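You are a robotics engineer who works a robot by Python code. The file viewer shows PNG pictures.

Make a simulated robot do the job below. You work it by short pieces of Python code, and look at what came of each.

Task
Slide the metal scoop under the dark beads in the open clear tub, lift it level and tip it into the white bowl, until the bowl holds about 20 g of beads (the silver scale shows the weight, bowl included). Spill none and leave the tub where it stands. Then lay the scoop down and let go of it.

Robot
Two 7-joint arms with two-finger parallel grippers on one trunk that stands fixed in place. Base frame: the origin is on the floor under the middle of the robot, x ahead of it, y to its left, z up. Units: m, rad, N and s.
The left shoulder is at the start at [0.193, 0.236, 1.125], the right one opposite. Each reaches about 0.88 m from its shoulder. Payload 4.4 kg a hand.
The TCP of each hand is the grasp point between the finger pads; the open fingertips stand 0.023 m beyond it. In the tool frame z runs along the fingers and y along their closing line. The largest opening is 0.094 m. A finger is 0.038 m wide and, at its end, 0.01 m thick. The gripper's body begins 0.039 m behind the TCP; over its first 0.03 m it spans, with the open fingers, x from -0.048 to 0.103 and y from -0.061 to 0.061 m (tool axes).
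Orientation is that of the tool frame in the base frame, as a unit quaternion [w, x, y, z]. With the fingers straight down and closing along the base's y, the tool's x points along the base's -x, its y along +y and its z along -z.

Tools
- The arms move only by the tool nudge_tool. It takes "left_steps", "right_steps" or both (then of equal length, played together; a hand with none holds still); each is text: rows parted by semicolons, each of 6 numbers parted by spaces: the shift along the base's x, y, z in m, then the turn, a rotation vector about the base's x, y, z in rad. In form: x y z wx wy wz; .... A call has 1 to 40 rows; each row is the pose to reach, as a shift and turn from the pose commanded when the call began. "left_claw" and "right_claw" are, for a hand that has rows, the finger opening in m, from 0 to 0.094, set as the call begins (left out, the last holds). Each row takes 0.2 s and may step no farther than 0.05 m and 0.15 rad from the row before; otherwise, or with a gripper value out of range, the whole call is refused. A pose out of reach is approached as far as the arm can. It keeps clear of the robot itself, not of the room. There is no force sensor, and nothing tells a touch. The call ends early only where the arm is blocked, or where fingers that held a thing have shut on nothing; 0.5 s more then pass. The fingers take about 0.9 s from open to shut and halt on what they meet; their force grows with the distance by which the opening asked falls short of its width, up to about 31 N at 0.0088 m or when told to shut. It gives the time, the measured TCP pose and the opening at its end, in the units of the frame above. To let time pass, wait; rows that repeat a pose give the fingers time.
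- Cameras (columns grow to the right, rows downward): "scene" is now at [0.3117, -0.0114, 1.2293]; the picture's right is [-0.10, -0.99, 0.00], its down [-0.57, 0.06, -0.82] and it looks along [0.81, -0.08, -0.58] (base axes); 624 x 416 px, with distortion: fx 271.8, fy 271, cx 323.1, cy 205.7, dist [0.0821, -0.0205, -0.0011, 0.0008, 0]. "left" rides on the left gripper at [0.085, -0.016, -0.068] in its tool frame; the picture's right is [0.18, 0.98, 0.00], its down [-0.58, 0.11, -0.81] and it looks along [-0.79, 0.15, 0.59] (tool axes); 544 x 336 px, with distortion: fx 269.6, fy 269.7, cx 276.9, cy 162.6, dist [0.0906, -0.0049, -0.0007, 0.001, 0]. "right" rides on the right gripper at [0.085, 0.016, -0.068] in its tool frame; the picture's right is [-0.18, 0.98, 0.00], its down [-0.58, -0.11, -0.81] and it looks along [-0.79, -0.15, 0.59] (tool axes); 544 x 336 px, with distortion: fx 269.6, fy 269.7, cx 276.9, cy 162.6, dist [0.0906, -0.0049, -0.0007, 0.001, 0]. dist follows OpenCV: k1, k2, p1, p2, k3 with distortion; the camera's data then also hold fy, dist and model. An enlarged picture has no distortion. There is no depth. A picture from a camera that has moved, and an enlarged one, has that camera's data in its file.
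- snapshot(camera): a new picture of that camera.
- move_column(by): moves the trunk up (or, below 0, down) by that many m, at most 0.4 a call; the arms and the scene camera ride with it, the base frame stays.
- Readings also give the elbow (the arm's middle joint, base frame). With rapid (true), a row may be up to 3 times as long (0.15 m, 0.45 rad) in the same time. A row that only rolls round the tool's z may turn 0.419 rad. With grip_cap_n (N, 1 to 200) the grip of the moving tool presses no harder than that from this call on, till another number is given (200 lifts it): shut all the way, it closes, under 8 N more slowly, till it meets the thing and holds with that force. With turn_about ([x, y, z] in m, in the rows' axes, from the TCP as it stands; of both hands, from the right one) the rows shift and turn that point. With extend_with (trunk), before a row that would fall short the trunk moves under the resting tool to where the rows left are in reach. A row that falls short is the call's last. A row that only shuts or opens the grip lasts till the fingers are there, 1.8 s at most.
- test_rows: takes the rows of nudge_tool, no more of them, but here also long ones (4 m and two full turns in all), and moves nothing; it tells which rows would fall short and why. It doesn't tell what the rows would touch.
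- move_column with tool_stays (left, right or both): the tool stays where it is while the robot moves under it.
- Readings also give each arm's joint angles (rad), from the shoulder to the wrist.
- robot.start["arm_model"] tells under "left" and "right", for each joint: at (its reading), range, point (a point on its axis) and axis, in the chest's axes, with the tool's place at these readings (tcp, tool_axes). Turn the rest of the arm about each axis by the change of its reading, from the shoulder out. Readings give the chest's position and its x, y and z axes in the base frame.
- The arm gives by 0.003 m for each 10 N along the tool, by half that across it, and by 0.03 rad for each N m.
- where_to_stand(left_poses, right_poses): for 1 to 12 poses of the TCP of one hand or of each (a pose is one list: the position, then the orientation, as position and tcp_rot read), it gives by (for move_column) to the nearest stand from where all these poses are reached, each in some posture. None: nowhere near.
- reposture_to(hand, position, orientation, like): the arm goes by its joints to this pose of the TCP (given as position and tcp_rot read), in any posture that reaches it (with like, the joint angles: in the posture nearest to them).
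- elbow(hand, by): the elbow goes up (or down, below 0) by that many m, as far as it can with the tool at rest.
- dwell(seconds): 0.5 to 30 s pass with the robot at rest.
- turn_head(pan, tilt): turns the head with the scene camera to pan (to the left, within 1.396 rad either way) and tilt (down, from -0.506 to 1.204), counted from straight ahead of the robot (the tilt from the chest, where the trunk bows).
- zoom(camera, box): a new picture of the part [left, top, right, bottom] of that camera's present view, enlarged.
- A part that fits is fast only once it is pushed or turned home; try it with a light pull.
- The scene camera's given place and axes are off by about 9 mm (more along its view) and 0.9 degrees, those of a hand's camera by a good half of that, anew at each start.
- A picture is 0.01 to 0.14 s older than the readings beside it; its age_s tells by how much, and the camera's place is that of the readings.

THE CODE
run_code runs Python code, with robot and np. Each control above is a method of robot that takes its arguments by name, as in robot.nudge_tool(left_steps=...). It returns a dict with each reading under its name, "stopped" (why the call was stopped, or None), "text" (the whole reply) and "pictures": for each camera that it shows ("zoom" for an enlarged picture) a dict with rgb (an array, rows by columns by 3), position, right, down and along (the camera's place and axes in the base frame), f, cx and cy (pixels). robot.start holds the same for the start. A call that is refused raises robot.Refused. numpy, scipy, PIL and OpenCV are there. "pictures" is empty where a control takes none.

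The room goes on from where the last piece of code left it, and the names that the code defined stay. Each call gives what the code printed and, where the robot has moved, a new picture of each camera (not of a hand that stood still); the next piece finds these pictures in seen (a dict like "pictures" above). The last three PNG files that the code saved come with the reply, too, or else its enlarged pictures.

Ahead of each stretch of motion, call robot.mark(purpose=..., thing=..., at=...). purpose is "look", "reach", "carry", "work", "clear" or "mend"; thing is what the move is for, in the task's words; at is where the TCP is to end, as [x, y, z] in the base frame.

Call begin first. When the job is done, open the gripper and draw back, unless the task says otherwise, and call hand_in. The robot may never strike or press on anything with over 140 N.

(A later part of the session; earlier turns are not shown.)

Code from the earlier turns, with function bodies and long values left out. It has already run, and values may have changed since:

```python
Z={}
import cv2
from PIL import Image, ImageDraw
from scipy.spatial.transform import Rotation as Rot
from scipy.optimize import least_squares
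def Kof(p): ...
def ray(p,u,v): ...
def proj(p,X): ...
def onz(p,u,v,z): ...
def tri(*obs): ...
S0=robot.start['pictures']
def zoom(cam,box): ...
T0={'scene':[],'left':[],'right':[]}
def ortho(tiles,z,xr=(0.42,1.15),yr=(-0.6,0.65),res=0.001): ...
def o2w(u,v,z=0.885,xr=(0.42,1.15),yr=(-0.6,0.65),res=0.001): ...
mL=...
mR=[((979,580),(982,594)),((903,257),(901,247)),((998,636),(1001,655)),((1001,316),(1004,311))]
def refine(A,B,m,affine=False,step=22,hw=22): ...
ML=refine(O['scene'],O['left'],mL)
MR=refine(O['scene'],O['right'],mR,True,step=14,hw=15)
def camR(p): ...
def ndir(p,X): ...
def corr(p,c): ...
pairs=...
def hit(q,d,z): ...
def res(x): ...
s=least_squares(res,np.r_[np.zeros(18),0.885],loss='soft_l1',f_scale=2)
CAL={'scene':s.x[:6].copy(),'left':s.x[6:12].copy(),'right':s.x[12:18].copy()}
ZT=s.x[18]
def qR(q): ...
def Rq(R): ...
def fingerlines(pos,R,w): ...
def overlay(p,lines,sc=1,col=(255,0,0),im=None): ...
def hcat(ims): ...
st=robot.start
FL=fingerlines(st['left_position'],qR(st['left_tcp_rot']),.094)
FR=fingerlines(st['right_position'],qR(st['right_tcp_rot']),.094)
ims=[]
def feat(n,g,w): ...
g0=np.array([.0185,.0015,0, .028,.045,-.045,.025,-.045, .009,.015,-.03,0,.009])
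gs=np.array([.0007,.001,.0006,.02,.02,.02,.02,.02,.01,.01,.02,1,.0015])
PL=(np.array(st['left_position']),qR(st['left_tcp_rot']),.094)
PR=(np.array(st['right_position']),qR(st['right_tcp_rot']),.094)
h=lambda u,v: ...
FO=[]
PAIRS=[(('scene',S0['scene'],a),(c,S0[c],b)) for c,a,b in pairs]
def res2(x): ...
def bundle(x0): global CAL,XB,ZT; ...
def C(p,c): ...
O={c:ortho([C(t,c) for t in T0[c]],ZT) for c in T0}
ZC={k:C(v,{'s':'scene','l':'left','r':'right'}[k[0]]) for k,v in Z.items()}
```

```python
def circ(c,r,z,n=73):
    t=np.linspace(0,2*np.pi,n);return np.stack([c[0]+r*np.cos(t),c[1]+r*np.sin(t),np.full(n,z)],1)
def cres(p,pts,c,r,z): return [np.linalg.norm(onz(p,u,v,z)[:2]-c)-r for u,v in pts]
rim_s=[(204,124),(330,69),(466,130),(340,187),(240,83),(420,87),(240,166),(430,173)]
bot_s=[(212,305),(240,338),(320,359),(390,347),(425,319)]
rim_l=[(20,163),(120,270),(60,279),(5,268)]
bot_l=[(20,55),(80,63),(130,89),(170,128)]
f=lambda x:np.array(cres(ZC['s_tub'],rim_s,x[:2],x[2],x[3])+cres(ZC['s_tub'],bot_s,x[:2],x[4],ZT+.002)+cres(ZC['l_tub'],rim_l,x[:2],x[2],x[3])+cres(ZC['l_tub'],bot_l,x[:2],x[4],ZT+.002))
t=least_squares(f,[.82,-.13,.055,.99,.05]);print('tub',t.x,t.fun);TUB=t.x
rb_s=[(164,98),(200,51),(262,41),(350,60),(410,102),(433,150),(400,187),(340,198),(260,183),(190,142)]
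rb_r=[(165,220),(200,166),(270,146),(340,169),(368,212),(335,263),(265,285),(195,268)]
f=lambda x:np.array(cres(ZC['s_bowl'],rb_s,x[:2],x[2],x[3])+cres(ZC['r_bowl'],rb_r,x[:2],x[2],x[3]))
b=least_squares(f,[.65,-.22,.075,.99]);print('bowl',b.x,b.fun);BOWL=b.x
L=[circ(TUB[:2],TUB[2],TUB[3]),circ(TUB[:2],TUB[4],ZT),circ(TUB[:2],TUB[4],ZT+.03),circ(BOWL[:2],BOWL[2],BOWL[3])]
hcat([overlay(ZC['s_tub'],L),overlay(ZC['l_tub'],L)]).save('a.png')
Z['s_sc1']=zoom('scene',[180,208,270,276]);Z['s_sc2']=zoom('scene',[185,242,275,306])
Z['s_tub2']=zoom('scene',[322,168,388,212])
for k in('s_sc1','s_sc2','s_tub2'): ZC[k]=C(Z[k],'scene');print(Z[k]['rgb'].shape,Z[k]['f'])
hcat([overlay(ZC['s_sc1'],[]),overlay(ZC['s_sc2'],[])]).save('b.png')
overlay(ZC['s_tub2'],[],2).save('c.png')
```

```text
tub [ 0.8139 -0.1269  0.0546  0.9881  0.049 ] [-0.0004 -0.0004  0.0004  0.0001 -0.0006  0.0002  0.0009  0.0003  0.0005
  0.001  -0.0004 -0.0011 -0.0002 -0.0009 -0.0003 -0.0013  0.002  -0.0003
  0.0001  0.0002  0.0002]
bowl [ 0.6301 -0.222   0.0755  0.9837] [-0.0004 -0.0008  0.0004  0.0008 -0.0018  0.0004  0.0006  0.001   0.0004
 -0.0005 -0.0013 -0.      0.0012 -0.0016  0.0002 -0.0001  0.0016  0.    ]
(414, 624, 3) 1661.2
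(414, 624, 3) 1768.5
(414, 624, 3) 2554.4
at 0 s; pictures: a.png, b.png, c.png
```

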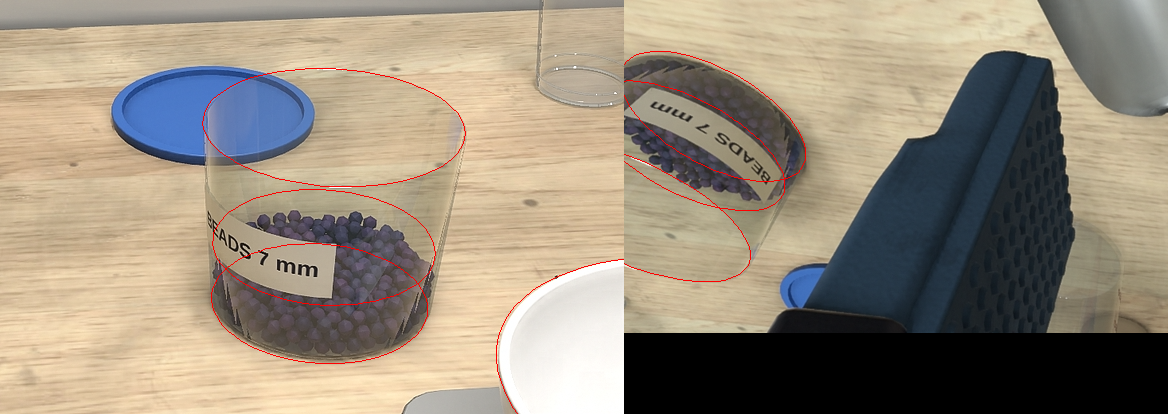

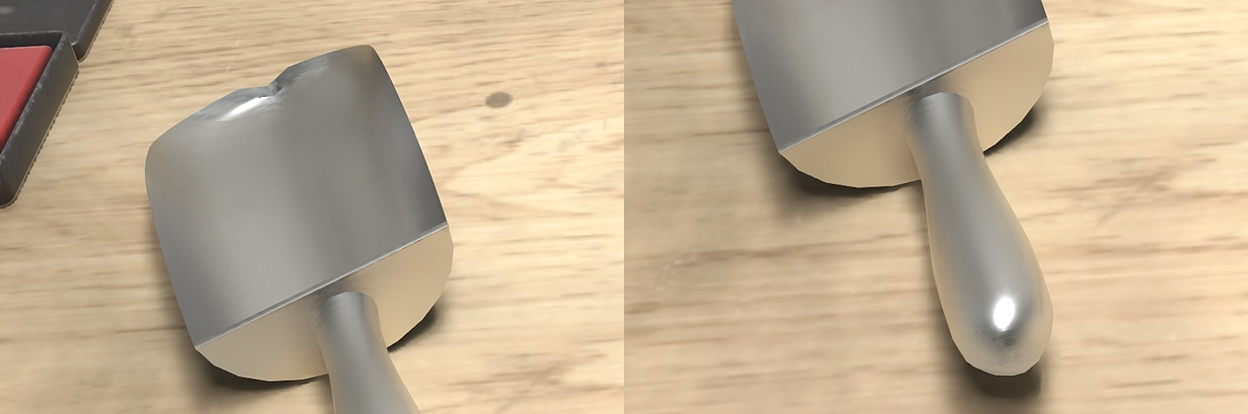

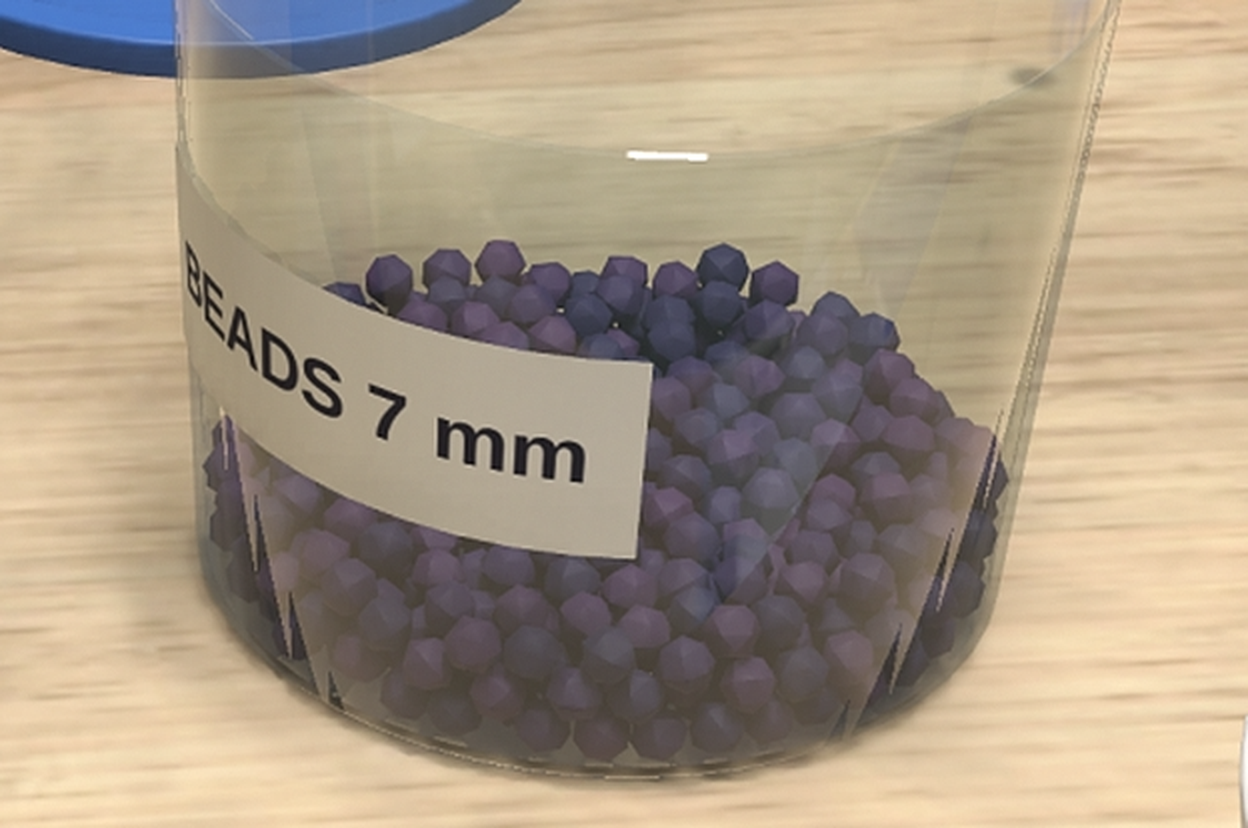

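```python
import time,os
print(os.cpu_count())
Z['l_sc1']=zoom('left',[165,20,255,76]);ZC['l_sc1']=C(Z['l_sc1'],'left')
overlay(ZC['s_sc1'],[],2).save('a.png');overlay(ZC['s_sc2'],[],2).save('b.png');overlay(ZC['l_scoop'],[],2).save('c.png')
```

```text
2
at 0 s; pictures: a.png, b.png, c.png
```

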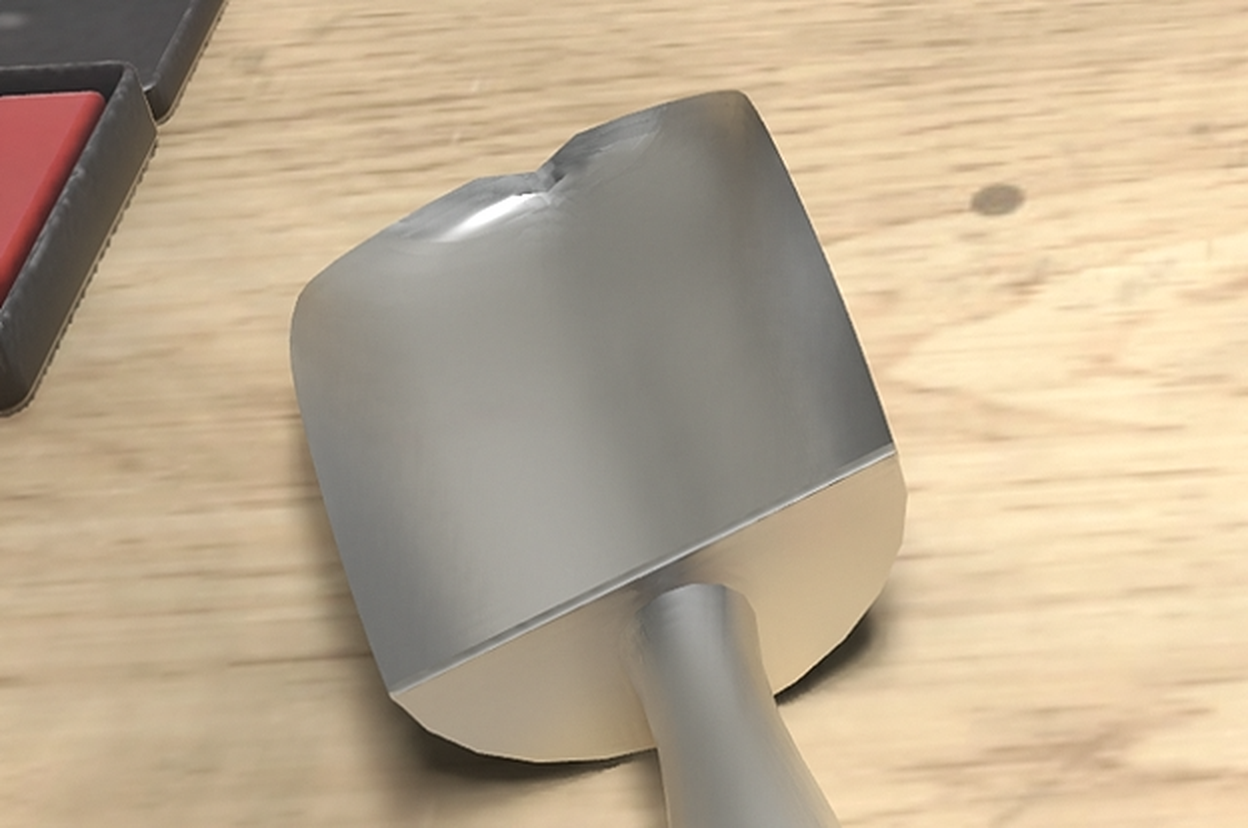

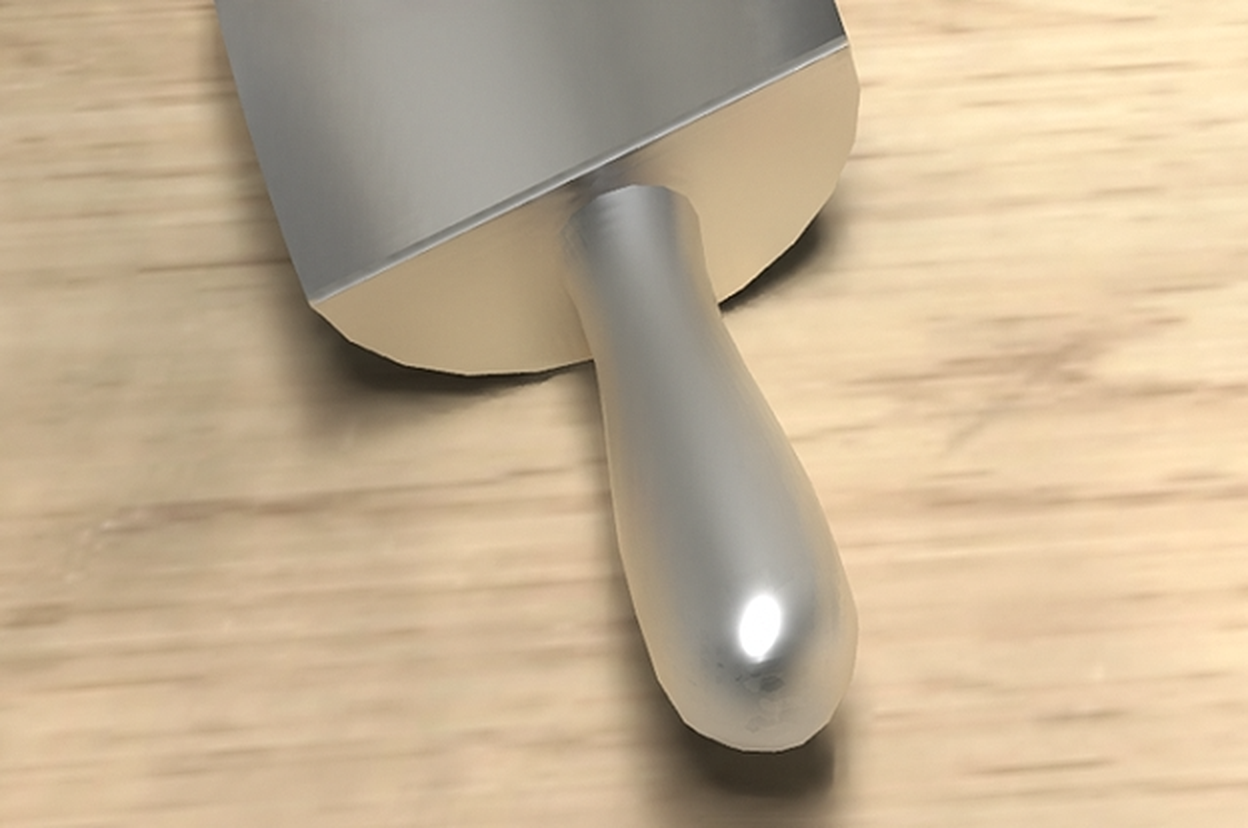

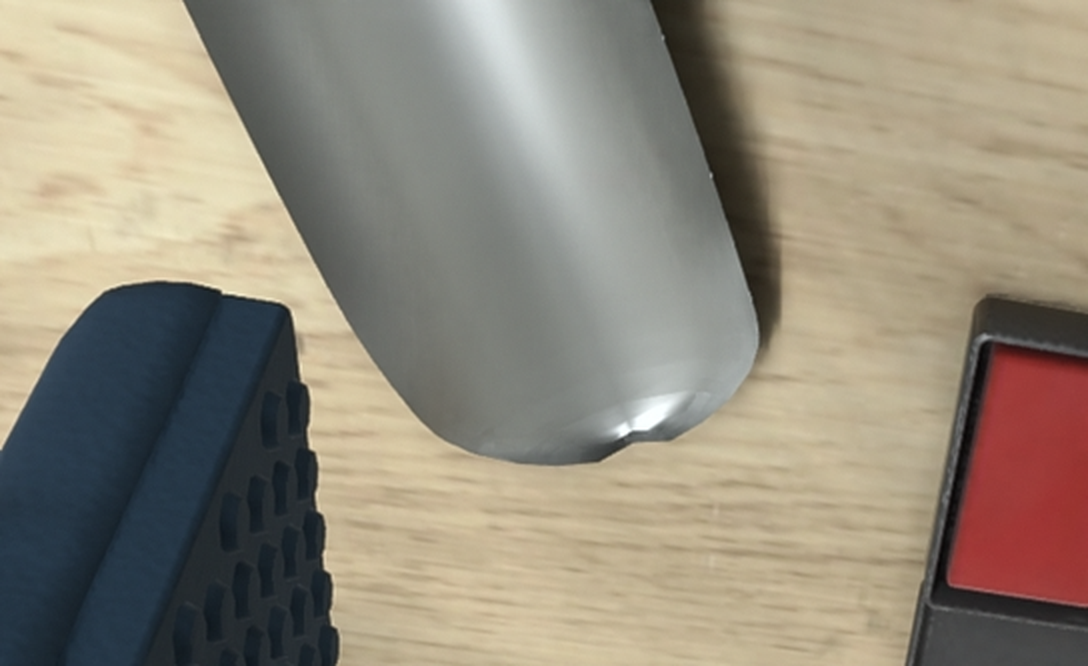

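```python
H2=lambda L:np.array([h(*p) for p in L])
sL=H2([(389,694),(352,590),(320,483),(297,400),(290,345),(298,295),(330,263),(400,220),(478,180),(536,172)])
sR=H2([(894,447),(852,335),(810,232),(775,150),(750,103),(733,90),(690,96),(635,111),(578,133),(540,168)])
lL=H2([(651,0),(690,115),(725,215),(752,295),(759,345),(748,378),(718,410),(672,440),(640,441)])
lR=H2([(183,0),(240,115),(300,235),(360,345),(415,415),(450,443),(490,458),(550,464),(598,462),(630,443)])
bp=H2([(309,303),(349,342),(410,368),(470,376),(540,372),(592,360),(722,302),(790,247),(835,190),(856,140),(860,92),(848,42)])
def seg_d(P,Q):
    A=Q[:-1];B=Q[1:];D=B-A;t=np.clip(((P[:,None]-A)*D).sum(-1)/((D*D).sum(-1)+1e-12),0,1)
    E=P[:,None]-(A+t[...,None]*D);dd=np.linalg.norm(E,axis=-1);i=dd.argmin(1);k=np.arange(len(P))
    return dd[k,i]*np.sign(D[i,0]*E[k,i,1]-D[i,1]*E[k,i,0])
def SR(yaw,pitch,roll=0): return Rot.from_euler('ZYX',[yaw,pitch,roll]).as_matrix()
def rimcurve(sh,sg,n=60):
    a,d,L,u0,pw,tap,pe=sh
    ph=np.linspace(np.pi/2,0,n)
    u=u0+(L-u0)*(1-(ph/(np.pi/2))**pw)**(1/pe)
    u=np.r_[0,u];ph=np.r_[np.pi/2,ph]
    return np.stack([u,sg*a*(1-tap*u/L)*np.sin(ph),d*(1-np.cos(ph))],1)
def back(sh):
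    ph=np.linspace(-np.pi/2,np.pi/2,41);return np.stack([0*ph,sh[0]*np.sin(ph),sh[1]*(1-np.cos(ph))],1)
def fr(x):
    o=x[:3];R=SR(*x[3:6]);sh=x[6:];W=lambda P:o+P@R.T
    r=[seg_d(sL[:-1],proj(ZC['s_sc1'],W(rimcurve(sh,1)))),seg_d(sR[:-1],proj(ZC['s_sc1'],W(rimcurve(sh,-1)))),seg_d(lL[:-1],proj(ZC['l_scoop'],W(rimcurve(sh,1)))),seg_d(lR[:-1],proj(ZC['l_scoop'],W(rimcurve(sh,-1)))),seg_d(bp,proj(ZC['s_sc2'],W(back(sh))))]
    r.append((proj(ZC['s_sc2'],W(back(sh)[[-1,0]]))-bp[[0,-1]]).ravel())
    r.append([(o[2]-ZT)/.0005])
    return np.concatenate(r)
s=least_squares(fr,[.63,.125,ZT,.34,0,0,.034,.03,.115,.06,2,0,2],x_scale=[.01]*3+[.1]*3+[.01]*4+[1,.1,1])
print(s.x,s.fun.round(1));SC=s.x
W=lambda P:SC[:3]+P@SR(*SC[3:6]).T
L=[W(rimcurve(SC[6:],1)),W(rimcurve(SC[6:],-1)),W(back(SC[6:])),W(np.array([[-.1,0,0],[.13,0,0]])),W(np.array([[-.1,0,.02],[0,0,.02]]))]
hcat([overlay(ZC['s_scoop'],L),overlay(ZC['l_scoop'],L)]).save('a.png')
print(rimcurve(SC[6:],1,12))
```

```text
[   0.6231    0.1133    0.8991    0.4099   -0.0575   -0.1902    0.0351
    0.0345    0.1336  -69.8604    1.4787   -0.1708 2046.2575] [ 0.2  0.1  0.2  0.1  0.8  0.5  1.5 -0.2 -0.5 -0.1  0.1 -0.8 -1.5 -0.2
  0.2 -1.4  1.3  1.5 -1.8  0.3  1.3 -0.4 -2.  -1.2  0.3  1.  -0.2  0.3
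  0.4  1.2  0.6  0.8 -0.1 -0.8 -0.8  1.  -0.3 -0.6 -0.4 -0.4  0.2  0.3
  0.1 -0.4 -0.4  0.2 -0.3  0.   1.  -0.5 -0.5 -0.1]
[[  0.       0.0351   0.0345]
 [-69.8604  -3.1028   0.0345]
 [  0.0642   0.0376   0.0296]
 [  0.0871   0.0375   0.0248]
 [  0.1001   0.0361   0.0202]
 [  0.109    0.0337   0.0159]
 [  0.1157   0.0305   0.0119]
 [  0.1208   0.0266   0.0084]
 [  0.1249   0.022    0.0055]
 [  0.1282   0.017    0.0031]
 [  0.1307   0.0116   0.0014]
 [  0.1326   0.0058   0.0004]
 [  0.1336   0.       0.    ]]
at 0 s; pictures: a.png
```

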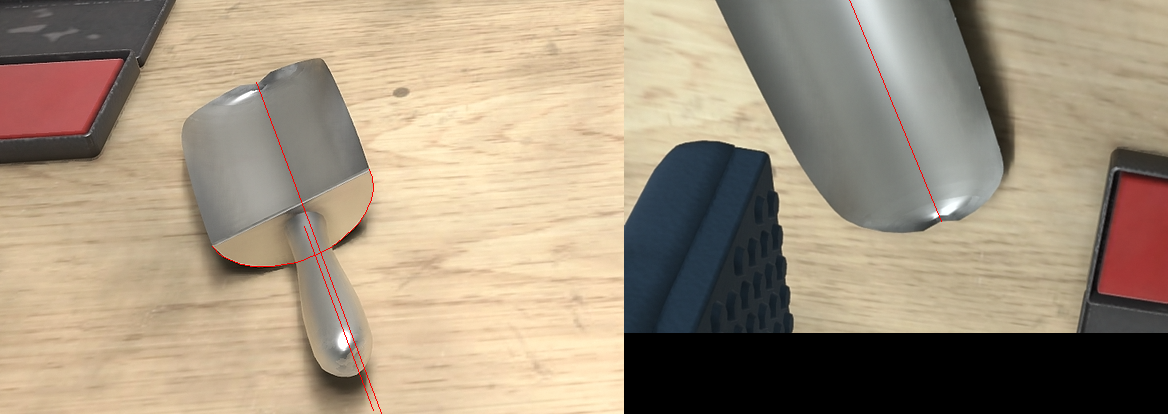

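```python
Rs=SR(*SC[3:6]);os_=SC[:3]
def onplane(p,u,v,o,n):
    c,r=ray(p,u,v);return c+r*((o-c)@n)/(r@n)
for uv in[(632,184),(568,245),(700,228)]:
    print(Rs.T@(onplane(ZC['s_sc2'],*h(*uv),os_,Rs[:,0])-os_))
for z in(.012,.02):
    for uv in[(632,600),(850,590),(780,752),(606,430),(785,430)]: 
        X=onz(ZC['s_sc2'],*h(*uv),ZT+z);print(z,X,Rs.T@(X-os_))
AM=robot.start['arm_model']['left']
def fk(q,chest=None):
    cp,cR=chest or (np.array(st['chest position']),np.array(st['chest axes']).T)
    R=np.eye(3);t=np.zeros(3);pts=[]
    for i in range(7):
        p=np.array(AM['point'][i]);a=np.array(AM['axis'][i]);Ri=Rot.from_rotvec(a/np.linalg.norm(a)*(q[i]-AM['at'][i])).as_matrix()
        pts.append(cp+cR@(R@p+t));t=R@(p-Ri@p)+t;R=R@Ri
    return cp+cR@(R@np.array(AM['tcp'])+t),cR@R@np.array(AM['tool_axes']).T,pts
print(fk(AM['at'])[:2])
lo,hi=np.array(AM['range']).T
def ik(p,R,q0,chest=None,w=0.02):
    mid=(lo+hi)/2;hr=(hi-lo)/2
    def f(q):
        P,Q,_=fk(q,chest);return np.r_[(P-p)*100,Rot.from_matrix(Q@R.T).as_rotvec()*20,w*((q-mid)/hr)**3*5,w*(q-q0)]
    s=least_squares(f,np.clip(q0,lo+1e-3,hi-1e-3),bounds=(lo,hi));return s.x,np.linalg.norm(s.fun[:3])/100,np.linalg.norm(s.fun[3:6])/20
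def toolR(yaw,beta,roll=0):  # camera above; z forward-down by beta
    return SR(yaw,beta,roll)@np.array([[0,0,1],[0,-1,0],[1,0,0.]])
D=np.radians
for beta in(30,40):
    Rg=toolR(SC[3],D(beta));pg=os_+Rs@[-.05,0,.02];pg[2]=ZT+.032
    Rts=Rg.T@Rs;tip_t=Rg.T@(os_+Rs@[.131,0,0]-pg)
    def pose(tip,yaw,pit):
        R=SR(D(yaw),D(pit))@Rts.T;return np.array(tip)-R@tip_t,R
    q0=np.array(AM['at']);q0[6]-=np.pi
    q,e1,e2=ik(pg,Rg,q0);print(beta,'grasp',q,e1,e2)
    for yaw in(-55,):
        d=np.array([np.cos(D(yaw)),np.sin(D(yaw)),0]);c=np.r_[TUB[:2],ZT]
        for n,P in[('above',pose(c-.02*d+[0,0,.11],yaw,70)),('in',pose(c-.03*d,yaw,78)),('far',pose(c+.04*d,yaw,45)),('level',pose(c+.04*d+[0,0,.12],yaw,-5)),('bowl',pose([*BOWL[:2],1.01],-80,0)),('pour',pose([*BOWL[:2],.95],-80,35))]:
            q,e1,e2=ik(*P,q);print(n,P[0],q,round(e1,4),round(e2,3),fk(q)[2][3])
```

```text
[ 0.     -0.004   0.0284]
[0.     0.0063 0.0236]
[-0.     -0.0083  0.0154]
0.012 [0.569  0.1081 0.9112] [-0.0508  0.0137  0.0179]
0.012 [0.5681 0.0828 0.9112] [-0.0618 -0.0089  0.0142]
0.012 [0.5462 0.0879 0.9112] [-0.0799  0.0041  0.0178]
0.012 [0.5954 0.1158 0.9112] [-0.0236  0.0106  0.0157]
0.012 [0.5933 0.0938 0.9112] [-0.0343 -0.0086  0.0127]
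0.02 [0.5625 0.1055 0.9192] [-0.0574  0.0123  0.0262]
0.02 [0.5616 0.0808 0.9192] [-0.0681 -0.0097  0.0226]
0.02 [0.5402 0.0858 0.9192] [-0.0857  0.0029  0.0261]
0.02 [0.5883 0.113  0.9192] [-0.0308  0.0093  0.0241]
0.02 [0.5863 0.0915 0.9192] [-0.0412 -0.0094  0.0211]
(array([0.5627, 0.2207, 1.198 ]), array([[-1.    ,  0.0007,  0.    ],
       [ 0.0007,  1.    ,  0.    ],
       [ 0.    , -0.    , -1.    ]]))
30 grasp [ 2.3147  0.6965 -2.0743  2.3388  0.8129 -1.7787 -0.4769] 5.0863165711135515e-06 2.3003249996635443e-05
above [ 0.7836 -0.0887  1.1904] [ 2.2894  0.406  -1.1469  0.9314  1.5735 -1.9806 -3.002 ] 0.0455 0.274 [0.5486 0.1682 1.2349]
in [ 0.7925 -0.1014  1.0826] [ 2.1995  0.3346 -1.2872  0.9054  1.5728 -1.9234 -3.002 ] 0.0476 0.29 [0.5549 0.1502 1.1899]
far [ 0.7756 -0.0773  1.0513] [ 2.1636  0.5884 -1.3903  1.2856  1.5718 -1.3797 -3.002 ] 0.008 0.075 [0.5632 0.2454 1.1974]
level [ 0.7298 -0.0119  1.0384] [ 2.0464  1.0408 -1.551   1.9317  0.7011 -0.5087 -2.2082] 0.0 0.0 [0.5188 0.4137 1.1891]
bowl [ 0.596  -0.0451  1.045 ] [ 2.4128  1.038  -1.9209  2.1717  0.6935 -0.1954 -2.1527] 0.0 0.0 [0.4974 0.3895 1.289 ]
pour [ 0.6051 -0.097   1.082 ] [ 2.133   0.745  -1.243   1.8749  1.5726 -1.2759 -3.002 ] 0.0035 0.037 [0.5552 0.3048 1.2042]
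40 grasp [ 2.2292  0.8145 -1.9263  2.3398  0.8691 -1.7009 -0.6275] 4.7005979200177034e-06 2.0008637139749128e-05
above [ 0.7836 -0.0887  1.1904] [ 2.3564  0.3893 -1.3168  0.8855  1.6989 -2.0071 -3.002 ] 0.0537 0.322 [0.5406 0.156  1.2527]
in [ 0.7925 -0.1014  1.0826] [ 2.2299  0.2981 -1.3686  0.8475  1.6311 -2.0071 -3.002 ] 0.0576 0.329 [0.55   0.1344 1.195 ]
far [ 0.7756 -0.0773  1.0513] [ 2.1728  0.5175 -1.3787  1.1911  1.5719 -1.5548 -3.002 ] 0.0125 0.106 [0.5634 0.2187 1.1948]
level [ 0.7298 -0.0119  1.0384] [ 2.1037  1.012  -1.5556  1.896   1.0125 -0.6379 -2.4362] 0.0 0.0 [0.5229 0.3997 1.2047]
bowl [ 0.596  -0.0451  1.045 ] [ 2.2241  1.042  -1.6164  2.1515  1.303  -0.538  -2.7781] 0.0 0.0 [0.5119 0.4004 1.2416]
pour [ 0.6051 -0.097   1.082 ] [ 2.1229  0.663  -1.1935  1.8053  1.5728 -1.5024 -3.002 ] 0.0038 0.037 [0.5613 0.2765 1.1951]
at 0 s; pictures: none, as the robot has not moved
```

```python
def setarm(a):
    global AM,lo,hi
    AM=robot.start['arm_model'][a];lo,hi=np.array(AM['range']).T
FLIP=np.diag([-1,-1,1.])
for arm,beta,up,yaws,ybs in[('left',32,1,(-20,-35,-45),(-60,-75)),('left',58,0,(-50,-70,-90),(-80,)),('right',32,1,(10,20,30,45),(40,55,70)),('right',58,0,(20,40,60),(60,80))]:
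    setarm(arm)
    Rg=toolR(SC[3],D(beta))@(np.eye(3) if up else FLIP);pg=os_+Rs@[-.05,0,.02];pg[2]=ZT+.032
    Rts=Rg.T@Rs;tip_t=Rg.T@(os_+Rs@[.131,0,0]-pg)
    def pose(tip,yaw,pit):
        R=SR(D(yaw),D(pit))@Rts.T;return np.array(tip)-R@tip_t,R
    best=None
    for dj in(-2,0,2):
        q0=np.array(AM['at']);q0[6]+=dj;r=ik(pg,Rg,q0)
        if best is None or r[1]+r[2]<best[1]+best[2]-1e-3: best=r
    qg=best[0];print(arm,beta,up,'grasp',qg.round(2),round(best[1],4),fk(qg)[2][3])
    for yaw in yaws:
        d=np.array([np.cos(D(yaw)),np.sin(D(yaw)),0]);c=np.r_[TUB[:2],ZT];q=qg
        for n,P in[('above',pose(c-.02*d+[0,0,.11],yaw,50)),('in',pose(c-.01*d,yaw,67)),('far',pose(c+.04*d,yaw,45)),('level',pose(c+.04*d+[0,0,.11],yaw,-5))]:
            q,e1,e2=ik(*P,q);print('  ',yaw,n,q.round(2),round(e1,4),round(e2,3))
    for yb in ybs:
        for n,P in [('bowl',pose([*BOWL[:2],1.01],yb,0)),('pour',pose([*BOWL[:2],.95],yb,35))]:
            q,e1,e2=ik(*P,q);print('  ',yb,n,q.round(2),round(e1,4),round(e2,3))
```

```text
left 32 1 grasp [ 2.31  0.72 -2.06  2.34  0.83 -1.75 -0.5 ] 0.0 [0.5488 0.2865 1.2418]
   -20 above [ 2.41  0.53 -1.42  1.19  1.82 -1.7  -2.47] 0.0 0.0
   -20 in [ 2.29  0.17 -1.47  0.48  1.83 -1.89 -2.86] 0.0 0.0
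   -20 far [ 2.24  0.46 -1.46  1.16  1.62 -1.51 -2.46] 0.0 0.0
   -20 level [ 2.09  0.69 -1.5   1.98  0.57 -1.41 -1.65] 0.0 0.0
   -35 above [ 2.37  0.6  -1.38  1.23  1.78 -1.69 -2.75] 0.0 0.0
   -35 in [ 2.21  0.25 -1.25  0.67  1.57 -1.92 -3.  ] 0.0058 0.029
   -35 far [ 2.19  0.51 -1.41  1.2   1.59 -1.48 -2.73] 0.0 0.0
   -35 level [ 1.95  0.86 -1.39  2.03  0.54 -1.12 -1.93] 0.0 0.0
   -45 above [ 2.34  0.62 -1.35  1.23  1.76 -1.68 -2.95] 0.0 0.0
   -45 in [ 2.19  0.34 -1.26  0.87  1.57 -1.87 -3.  ] 0.0187 0.114
   -45 far [ 2.17  0.53 -1.38  1.2   1.59 -1.47 -2.92] 0.0 0.0
   -45 level [ 1.95  0.96 -1.41  2.    0.61 -0.85 -2.09] 0.0 0.0
   -60 bowl [ 2.05  0.92 -1.39  2.38  0.7  -1.02 -2.03] 0.0 0.0
   -60 pour [ 2.24  0.68 -1.31  1.94  1.53 -1.35 -2.53] 0.0 0.0
   -75 bowl [ 2.19  1.06 -1.62  2.24  0.9  -0.5  -2.37] 0.0 0.0
   -75 pour [ 2.17  0.73 -1.27  1.88  1.59 -1.3  -2.92] 0.0 0.0
left 58 0 grasp [ 2.02  0.96 -1.61  2.3   1.05 -1.62  2.24] 0.0 [0.5327 0.3917 1.1711]
   -50 above [ 2.5   0.39 -1.74  0.83  2.01 -1.96 -0.13] 0.0 0.0
   -50 in [ 2.4  -0.03 -2.57  0.27  2.57 -2.01 -0.51] 0.0241 0.104
   -50 far [ 2.32  0.28 -1.71  0.74  1.9  -1.77 -0.1 ] 0.0 0.0
   -50 level [ 1.96  0.87 -1.27  1.82  1.18 -1.17  0.56] 0.0 0.0
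   -70 above [ 2.48  0.42 -1.72  0.83  1.86 -1.89 -0.52] 0.0 0.0
   -70 in [ 2.31 -0.04 -1.87  0.18  1.68 -2.01 -0.85] 0.0131 0.048
   -70 far [ 2.25 -0.05 -0.94  0.03  0.96 -1.86 -0.83] 0.0203 0.079
   -70 level [ 2.15  0.18 -0.02  0.03  0.69 -1.64 -1.04] 0.1128 0.456
   -90 above [ 2.43  0.42 -1.65  0.76  1.69 -1.8  -0.92] 0.0 0.0
   -90 in [ 2.28 -0.03 -1.57  0.2   1.27 -1.89 -1.15] 0.0004 0.002
   -90 far [ 2.27  0.35 -1.58  0.81  1.62 -1.65 -0.77] 0.0 0.0
   -90 level [ 1.81  0.79 -1.02  1.33  1.68 -1.18 -0.73] 0.0 0.0
   -80 bowl [ 1.95  0.89 -1.17  2.07  1.4  -1.19  0.22] 0.0 0.0
   -80 pour [ 2.37  0.58 -1.48  1.65  1.79 -1.58  0.06] 0.0 0.0
right 32 1 grasp [ 1.95  0.59 -1.61  2.17 -2.79  1.47  1.81] 0.0 [ 0.5676 -0.2706  1.1111]
   10 above [ 2.28  1.16 -1.4   1.61 -1.19  1.58  0.95] 0.0 0.0
   10 in [ 2.25  0.93 -1.64  1.24 -1.01  1.63  0.74] 0.0 0.0
   10 far [ 2.1   1.1  -1.44  1.61 -1.39  1.34  0.94] 0.0 0.0
   10 level [ 1.4   1.25 -0.84  2.3  -2.58  1.18  1.4 ] 0.0 0.0
   20 above [ 2.28  1.19 -1.4   1.59 -1.17  1.59  0.73] 0.0 0.0
   20 in [ 2.26  0.92 -1.67  1.21 -1.02  1.66  0.55] 0.0 0.0
   20 far [ 2.09  1.12 -1.44  1.59 -1.35  1.34  0.72] 0.0 0.0
   20 level [ 1.16  1.24 -0.55  2.25 -2.4   1.01  1.05] 0.0 0.0
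   30 above [ 2.27  1.2  -1.42  1.54 -1.15  1.61  0.5 ] 0.0 0.0
   30 in [ 2.27  0.91 -1.7   1.19 -1.03  1.68  0.35] 0.0 0.0
   30 far [ 2.09  1.12 -1.44  1.55 -1.3   1.34  0.49] 0.0 0.0
   30 level [ 1.13  1.35 -0.55  2.16 -2.13  0.77  0.77] 0.0 0.0
   45 above [ 2.28  1.19 -1.46  1.44 -1.12  1.64  0.14] 0.0 0.0
   45 in [ 2.29  0.89 -1.74  1.15 -1.06  1.7   0.06] 0.0 0.0
   45 far [ 2.09  1.12 -1.46  1.47 -1.24  1.37  0.15] 0.0 0.0
   45 level [ 1.52  1.55 -1.09  1.98 -1.29  0.4  -0.04] 0.0 0.0
   40 bowl [ 1.67  2.33 -1.47  2.49 -0.58  0.34 -0.73] 0.0 0.0
   40 pour [ 1.29  1.94 -0.61  2.29 -1.12  1.16  0.25] 0.0 0.0
   55 bowl [ 1.53  2.21 -1.36  2.23 -0.25  0.65 -1.21] 0.0 0.0
   55 pour [ 1.51  1.89 -0.86  2.16 -1.04  1.25 -0.13] 0.0 0.0
   70 bowl [ 1.36  2.04 -1.15  1.96 -0.24  0.96 -1.35] 0.0 0.0
   70 pour [ 1.65  1.8  -1.01  2.   -1.    1.37 -0.46] 0.0 0.0
right 58 0 grasp [ 2.04  0.61 -1.53  2.05 -2.18  1.32 -1.53] 0.0 [ 0.5675 -0.268   1.1484]
   20 above [ 2.35  1.02 -1.59  1.29 -0.86  1.91 -2.55] 0.0 0.0
   20 in [ 2.36  0.64 -2.18  0.79 -0.52  2.01 -2.89] 0.0 0.0
   20 far [ 2.17  0.94 -1.59  1.25 -1.01  1.69 -2.63] 0.0 0.0
   20 level [ 1.84  1.42 -1.26  2.1  -1.76  0.96 -2.23] 0.0 0.0
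   40 above [ 2.36  1.   -1.64  1.2  -0.98  2.01 -2.99] 0.0 0.0
   40 in [ 2.3   0.74 -1.87  0.96 -0.92  2.01 -3.  ] 0.0158 0.109
   40 far [ 2.16  0.91 -1.57  1.18 -1.11  1.79 -3.  ] 0.0 0.0
   40 level [ 1.52  1.4  -0.88  1.9  -1.45  1.06 -2.94] 0.0 0.0
   60 above [ 2.22  1.05 -1.38  1.33 -1.21  2.01 -3.  ] 0.0368 0.277
   60 in [ 2.22  0.82 -1.64  1.16 -1.22  2.01 -3.  ] 0.0415 0.299
   60 far [ 1.9   0.89 -1.08  1.29 -1.49  2.01 -3.  ] 0.0306 0.223
   60 level [ 1.35  1.21 -0.54  1.8  -1.57  1.35 -3.  ] 0.0313 0.323
   60 bowl [ 0.75  1.05  0.44  2.16 -1.35  2.01 -3.  ] 0.0334 0.234
   60 pour [ 1.33  1.46 -0.45  2.04 -1.23  2.01 -3.  ] 0.0123 0.088
   80 bowl [ 0.89  1.07  0.29  1.99 -1.26  2.01 -3.  ] 0.0742 0.542
   80 pour [ 1.47  1.42 -0.59  2.02 -1.29  2.01 -3.  ] 0.0552 0.403
at 0 s; pictures: none, as the robot has not moved
```

```python
setarm('right')
CMD=[np.array(st['right_position']),qR(st['right_tcp_rot'])];LAST=st;LOG=[]
def rows(poses,check=True):
    out=[];pp,pR=CMD;mx=[0,0]
    for p,R in poses:
        mx=[max(mx[0],np.linalg.norm(p-pp)),max(mx[1],Rot.from_matrix(R@pR.T).magnitude())];pp,pR=p,R
        out.append(' '.join('%.5f'%v for v in np.r_[p-CMD[0],Rot.from_matrix(R@CMD[1].T).as_rotvec()]))
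    print(len(poses),'rows, max step',np.round(mx,4))
    return '; '.join(out)
def go(poses,**kw):
    global CMD,LAST
    r=robot.nudge_tool(right_steps=rows(poses),**kw);LAST=r;LOG.append(r)
    CMD=[np.array(poses[-1][0]),np.array(poses[-1][1])]
    print(r['text']);print('err',np.array(r['right_position'])-CMD[0],Rot.from_matrix(qR(r['right_tcp_rot'])@CMD[1].T).as_rotvec())
    return r
def ease(n):
    t=np.arange(1,n+1)/n;return t*t*(3-2*t)
def trap(n,a=0.2):
    t=np.arange(1,n+1)/n;v=1/(1-a)
    return np.where(t<a,v*t*t/(2*a),np.where(t>1-a,1-v*(1-t)**2/(2*a),v*(t-a/2)))
BETA=D(38);YG=SC[3]
dg=np.array([np.cos(YG),np.sin(YG),0])
pg=os_+Rs@[-.053,0,.02];pg[2]=ZT+.033
pre=pg-0.015*dg+[0,0,.065]
print(pg,pre)
p0=CMD[0].copy();mid=np.array([0.53,-0.03,1.10])
P=[]
for s_ in trap(26):
    p=(1-s_)**2*p0+2*s_*(1-s_)*mid+s_**2*pre
    P.append((p,toolR(np.pi-0.004+(YG-np.pi+0.004)*s_,np.pi/2+(BETA-np.pi/2)*s_**1.5)))
print(robot.test_rows(right_steps=rows(P+[(pg,P[-1][1])]))['text'])
q=np.array(AM['at'])
for p,R in P[::3]+[(pg,P[-1][1])]:
    q,e1,e2=ik(p,R,q);print(q.round(2),round(e1,4),fk(q)[2][3],fk(q)[2][5])
rows(P);
```

```text
[0.572  0.0952 0.9322] [0.5583 0.0892 0.9972]
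27 rows, max step [0.0667 0.1439]
every row is in reach
[ 2.09  1.58 -0.98  2.44 -0.97  1.69 -1.7 ] 0.0 [ 0.37   -0.5462  1.2445] [ 0.4468 -0.2131  1.3048]
[ 2.2   1.5  -1.14  2.41 -1.    1.64 -1.48] 0.0 [ 0.3935 -0.5264  1.2573] [ 0.461  -0.1884  1.2984]
[ 2.23  1.35 -1.24  2.32 -1.02  1.55 -1.06] 0.0 [ 0.4371 -0.4895  1.2608] [ 0.491  -0.1474  1.2836]
[ 2.18  1.23 -1.25  2.25 -1.06  1.43 -0.65] 0.0 [ 0.4702 -0.4609  1.2467] [ 0.5162 -0.1172  1.2639]
[ 2.09  1.14 -1.21  2.22 -1.19  1.29 -0.22] 0.0 [ 0.4944 -0.4415  1.2194] [ 0.5264 -0.0964  1.2388]
[ 2.    1.06 -1.17  2.25 -1.48  1.16  0.3 ] 0.0 [ 0.5142 -0.4224  1.1874] [ 0.5173 -0.0758  1.2073]
[ 1.95  0.94 -1.21  2.29 -1.93  1.15  0.91] 0.0 [ 0.5353 -0.3885  1.1614] [ 0.4909 -0.0443  1.1684]
[ 2.03  0.78 -1.4   2.29 -2.35  1.32  1.5 ] 0.0 [ 0.5563 -0.3262  1.1663] [0.4579 0.004  1.124 ]
[ 2.15  0.66 -1.56  2.25 -2.46  1.43  1.82] 0.0 [ 0.5616 -0.2757  1.1938] [0.4422 0.0361 1.0987]
[ 2.07  0.6  -1.67  2.16 -2.62  1.39  1.87] 0.0 [ 0.5678 -0.2608  1.1529] [0.455  0.0444 1.032 ]
26 rows, max step [0.019  0.1439]
at 0 s; pictures: scene
```

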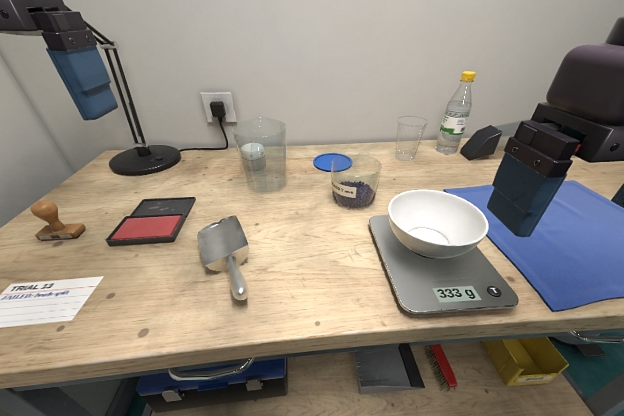

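```python
robot.mark(purpose='reach',thing='metal scoop',at=[float(v) for v in pg])
r=go(P,right_claw=0.06)
```

```text
26 rows, max step [0.019  0.1439]
t: 5.5
left_position: [0.5617, 0.2205, 1.1979]
left_tcp_rot: [0.0, 0.0, 1.0, 0.0]
left_width: 0.094
left_joint angles: [1.904, 1.332, -0.724, 2.018, 2.002, -2.011, 1.269]
left_elbow: [0.443, 0.5056, 1.2018]
right_position: [0.5585, 0.0892, 0.9963]
right_tcp_rot: [-0.09, 0.88, 0.183, 0.428]
right_width: 0.0599
right_joint angles: [1.819, 0.602, -1.258, 2.239, -2.588, 1.641, 1.539]
right_elbow: [0.5629, -0.2887, 1.0767]
right joints allow a turn about the tool's z of: [1.92, -5.585]
trunk travel left (down, up): [-0.126, 0.262]
chest position: [0.1449, 0.0001, 1.1179]
chest axes: [[0.8976, -0.0001, -0.4407], [0.0, 1.0, -0.0001], [0.4407, 0.0001, 0.8976]]
head pan, tilt: [-0.103, 0.616]
err [ 0.0002 -0.     -0.0009] [0.0009 0.0024 0.001 ]
at 6 s; pictures: scene, right
```

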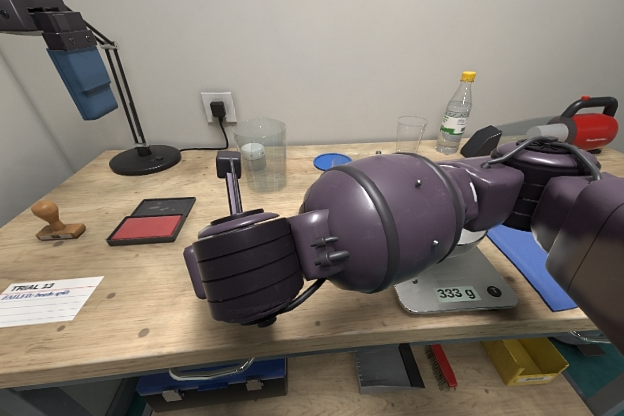

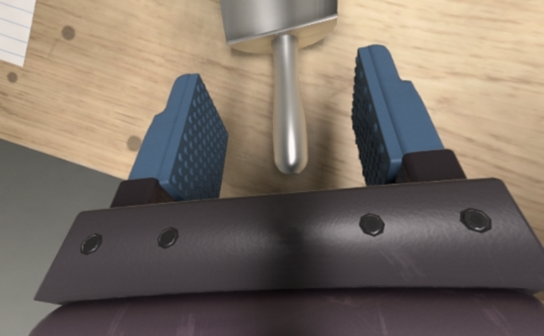

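```python
Z['r_pre']=zoom('right',[200,0,370,105]);Z['r_pre2']=zoom('right',[200,85,370,190]);S1=dict(seen);R1=LAST
T1=[zoom('right',b) for b in([0,0,180,111],[0,70,180,181],[364,0,544,111],[364,80,544,191])]+[Z['r_pre'],Z['r_pre2']]
O1=ortho([C(t,'right') for t in T1],ZT)
Image.fromarray(np.hstack([O1[450:730,280:800],O['scene'][450:730,280:800]])).save('c.png')
for k in('r_pre','r_pre2'):ZC[k]=C(Z[k],'right')
def rimc(sg):
    r=rimcurve(SC[6:],sg);return r[r[:,0]>=0]
L=[W(rimc(1)),W(rimc(-1)),W(back(SC[6:])),W(np.array([[-.08,0,.02],[0,0,.02]]))]
overlay(ZC['r_pre'],L,2).save('a.png');overlay(ZC['r_pre2'],L,2).save('b.png')
```

```text
at 6 s; pictures: c.png, a.png, b.png
```

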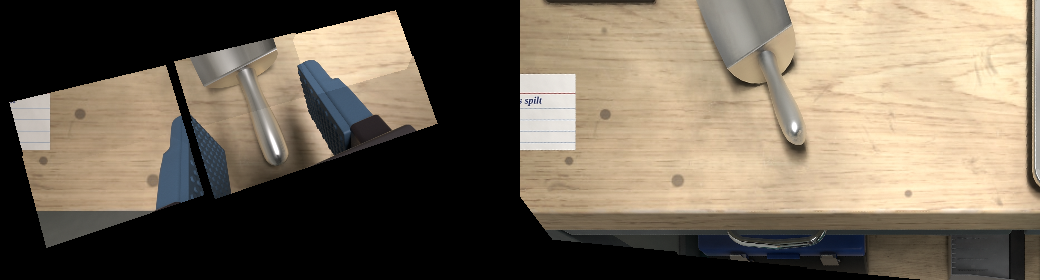

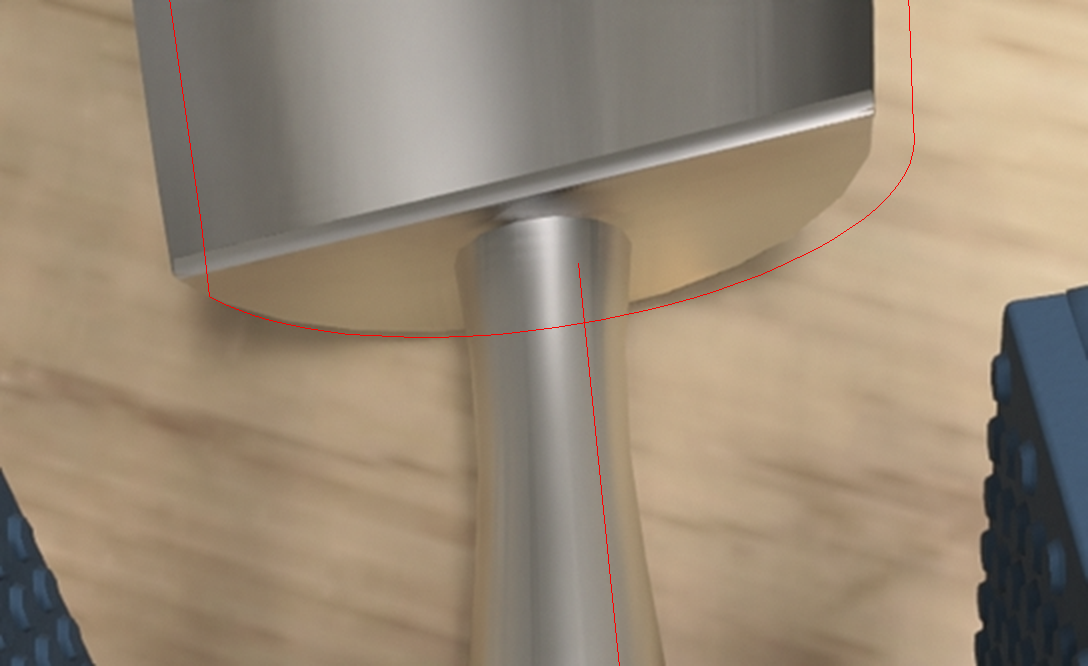

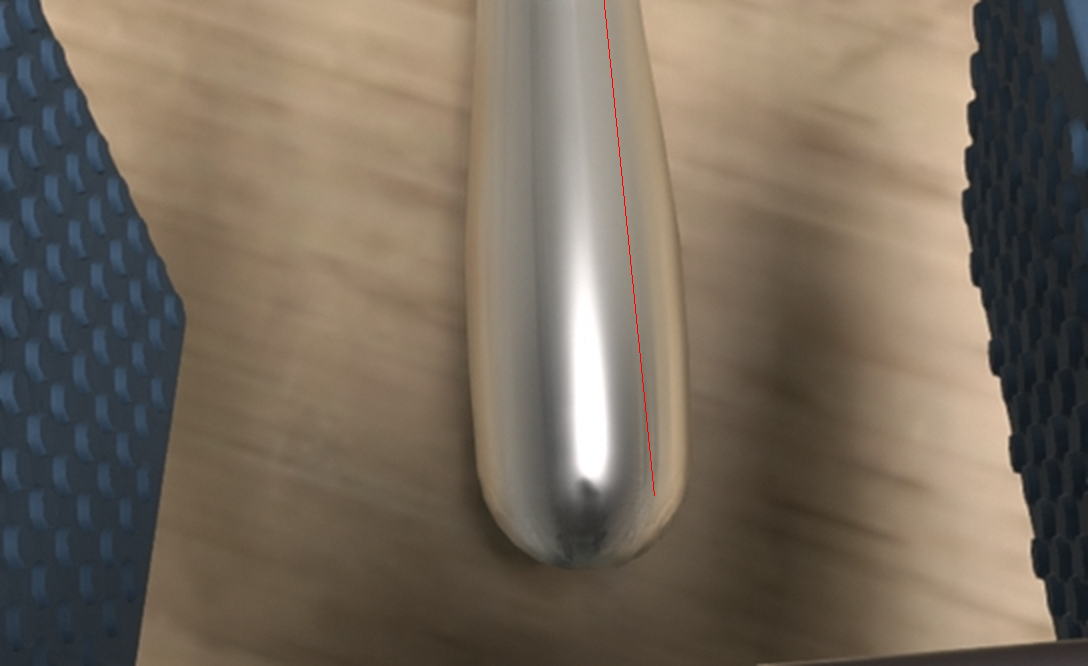

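```python
m1=[((280+85,450+114),(280+80,450+114)),((280+49,450+161),(280+43,450+161)),((280+157.5,450+181),(280+152.5,450+181)),((280+55.5,450+150),(280+50,450+150))]
M1=refine(O['scene'],O1,m1,True,step=8,hw=11);print(len(M1),np.round([np.subtract(b,a) for a,b in M1][::4],1),[a for a,b in M1][::4])
PAIRS0=list(PAIRS);FO0=list(FO)
PAIRS=PAIRS0+[(('scene',S0['scene'],ndir(C(S0['scene'],'scene'),o2w(*a,z=ZT))),('right',S1['right'],ndir(C(S1['right'],'right'),o2w(*b,z=ZT)))) for a,b in M1+m1]
print(R1['right_tcp_rot'],S1['right']['position'],T1[0]['position'])
# tool pose implied by the camera data
Rc0=PR[1].T@camR(S0['right']);pc0=PR[1].T@(S0['right']['position']-PR[0]);print(Rc0,pc0)
Rt=qR(R1['right_tcp_rot']);print(Rt.T@camR(S1['right']),Rt.T@(S1['right']['position']-R1['right_position']))
XB0=XB.copy();CAL0=dict(CAL);ZT0=ZT
bundle(XB)
rr=res2(XB);n=2*len(FO);print(np.abs(rr[n:n+2*len(PAIRS0)]).mean(),rr[n+2*len(PAIRS0):n+2*len(PAIRS)].reshape(-1,2)[::4].round(1))
```

```text
164 [[-2.8  0. ]
 [-3.7  0.1]
 [-3.7 -0.2]
 [-2.9 -0.1]
 [-3.4  0.1]
 [-4.5 -0. ]
 [-5.   0.5]
 [-4.7 -0.4]
 [-4.9 -0.4]
 [-5.3 -0.4]
 [-5.2 -0.4]
 [-4.8 -0.3]
 [-5.3 -0.4]
 [-5.2 -0.3]
 [-4.7 -0.3]
 [-5.3 -0.3]
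 [-5.4 -0.2]
 [-4.7 -0.4]
 [-5.4 -0.3]
 [-5.3 -0.2]
 [-4.7 -0.5]
 [-5.6 -0.2]
 [-5.2 -0.1]
 [-5.8 -0.2]
 [-5.6 -0.3]
 [-4.5 -0.1]
 [-5.5  0. ]
 [-5.5 -0.1]
 [-4.2 -0.1]
 [-4.5 -0.5]
 [-5.5 -0.1]
 [-4.9 -0. ]
 [-6.1  0.5]
 [-5.4 -0.1]
 [-5.  -0. ]
 [-5.8 -0.5]
 [-5.3  0.1]
 [-5.   0. ]
 [-5.9 -0.4]
 [-5.7 -0.2]
 [-5.1 -0.3]] [(628, 500), (660, 500), (652, 508), (652, 516), (660, 524), (428, 548), (372, 556), (420, 556), (508, 556), (364, 564), (396, 564), (428, 564), (356, 572), (388, 572), (420, 572), (356, 580), (388, 580), (420, 580), (356, 588), (388, 588), (420, 588), (364, 596), (396, 596), (348, 604), (380, 604), (412, 604), (340, 612), (372, 612), (404, 612), (332, 620), (364, 620), (396, 620), (428, 620), (364, 628), (396, 628), (428, 628), (364, 636), (396, 636), (428, 636), (364, 644), (396, 644)]
[-0.09, 0.88, 0.183, 0.428] [0.5641 0.0749 1.1062] [0.5641 0.0749 1.1062]
[[-0.1819 -0.5816 -0.7929]
 [ 0.9833 -0.1068 -0.1472]
 [ 0.0009 -0.8065  0.5913]] [ 0.0854  0.0173 -0.069 ]
[[-0.1849 -0.5821 -0.7918]
 [ 0.9828 -0.1095 -0.1489]
 [-0.     -0.8057  0.5923]] [ 0.0861  0.0152 -0.0683]
[[-0.0069 -0.0106 -0.0367 -0.0017 -0.0028 -0.0042]
 [-0.0067  0.0052  0.0021  0.0026 -0.0002 -0.0027]
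 [-0.0039  0.0081  0.0017 -0.0016  0.0093 -0.0112]] ZT 0.9049122957193907 [ 0.0185  0.0014 -0.0032  0.0259  0.0401 -0.0519  0.022  -0.0519  0.0101
  0.0148 -0.0359  0.      0.009 ]
[ 0.4  0.3  0.3  0.3  0.8 -0.9 -0.1 -0.2 -0.6 -0.2 -0.4  0.2 -0.4  0.
 -0.6 -0.1 -0.8 -0.4 -0.4  0.3 -1.5 -0.1 -2.1 -0.4 -1.3  0.2 -0.8 -0.1
 -0.7 -0.1 -1.   0.2  3.3  1.3  1.2  1.1  1.8  1.1  1.4  0.7 -0.4 -1.1
  1.3 -0.6  1.7 -1.2  1.9 -1.1  1.  -0.6]
[0.0004 0.0006 0.0007 0.0009 0.0008 0.0007 0.0003 0.0006 0.0007 0.0013
 0.0011 0.0008 0.0002 0.0005 0.0008 0.0009 0.0007 0.0009 0.0009]
0.3390221274401854 [[ 0.2  1. ]
 [ 0.2 -0.3]
 [-0.2 -0.3]
 [ 0.   0.8]
 [ 0.3  0. ]
 [ 0.6  0.1]
 [ 1.3  0.2]
 [ 0.1 -0.2]
 [-0.1 -1.3]
 [ 0.1 -0.1]
 [ 0.  -0.4]
 [ 0.1 -0.4]
 [ 0.   0.1]
 [ 0.1 -0.3]
 [ 0.1 -0. ]
 [ 0.1  0.1]
 [ 0.1 -0.5]
 [-0.1  0. ]
 [ 0.   0. ]
 [ 0.1 -0.3]
 [-0.3  0.1]
 [ 0.1 -0.3]
 [ 0.2 -0.2]
 [ 0.  -0.2]
 [-0.1 -0.4]
 [ 0.1  0.5]
 [ 0.2  0.4]
 [-0.1 -0.1]
 [ 0.   1.1]
 [-0.6  2.1]
 [-0.1  0.1]
 [-0.   0.3]
 [ 0.7 -1.8]
 [-0.1  0.2]
 [-0.1  0.3]
 [-0.7 -1.5]
 [-0.   0.4]
 [-0.1  0.4]
 [-0.7 -1.5]
 [-0.5 -0.1]
 [-0.7  0.1]
 [ 0.6  0.3]]
at 6 s; pictures: none, as the robot has not moved
```

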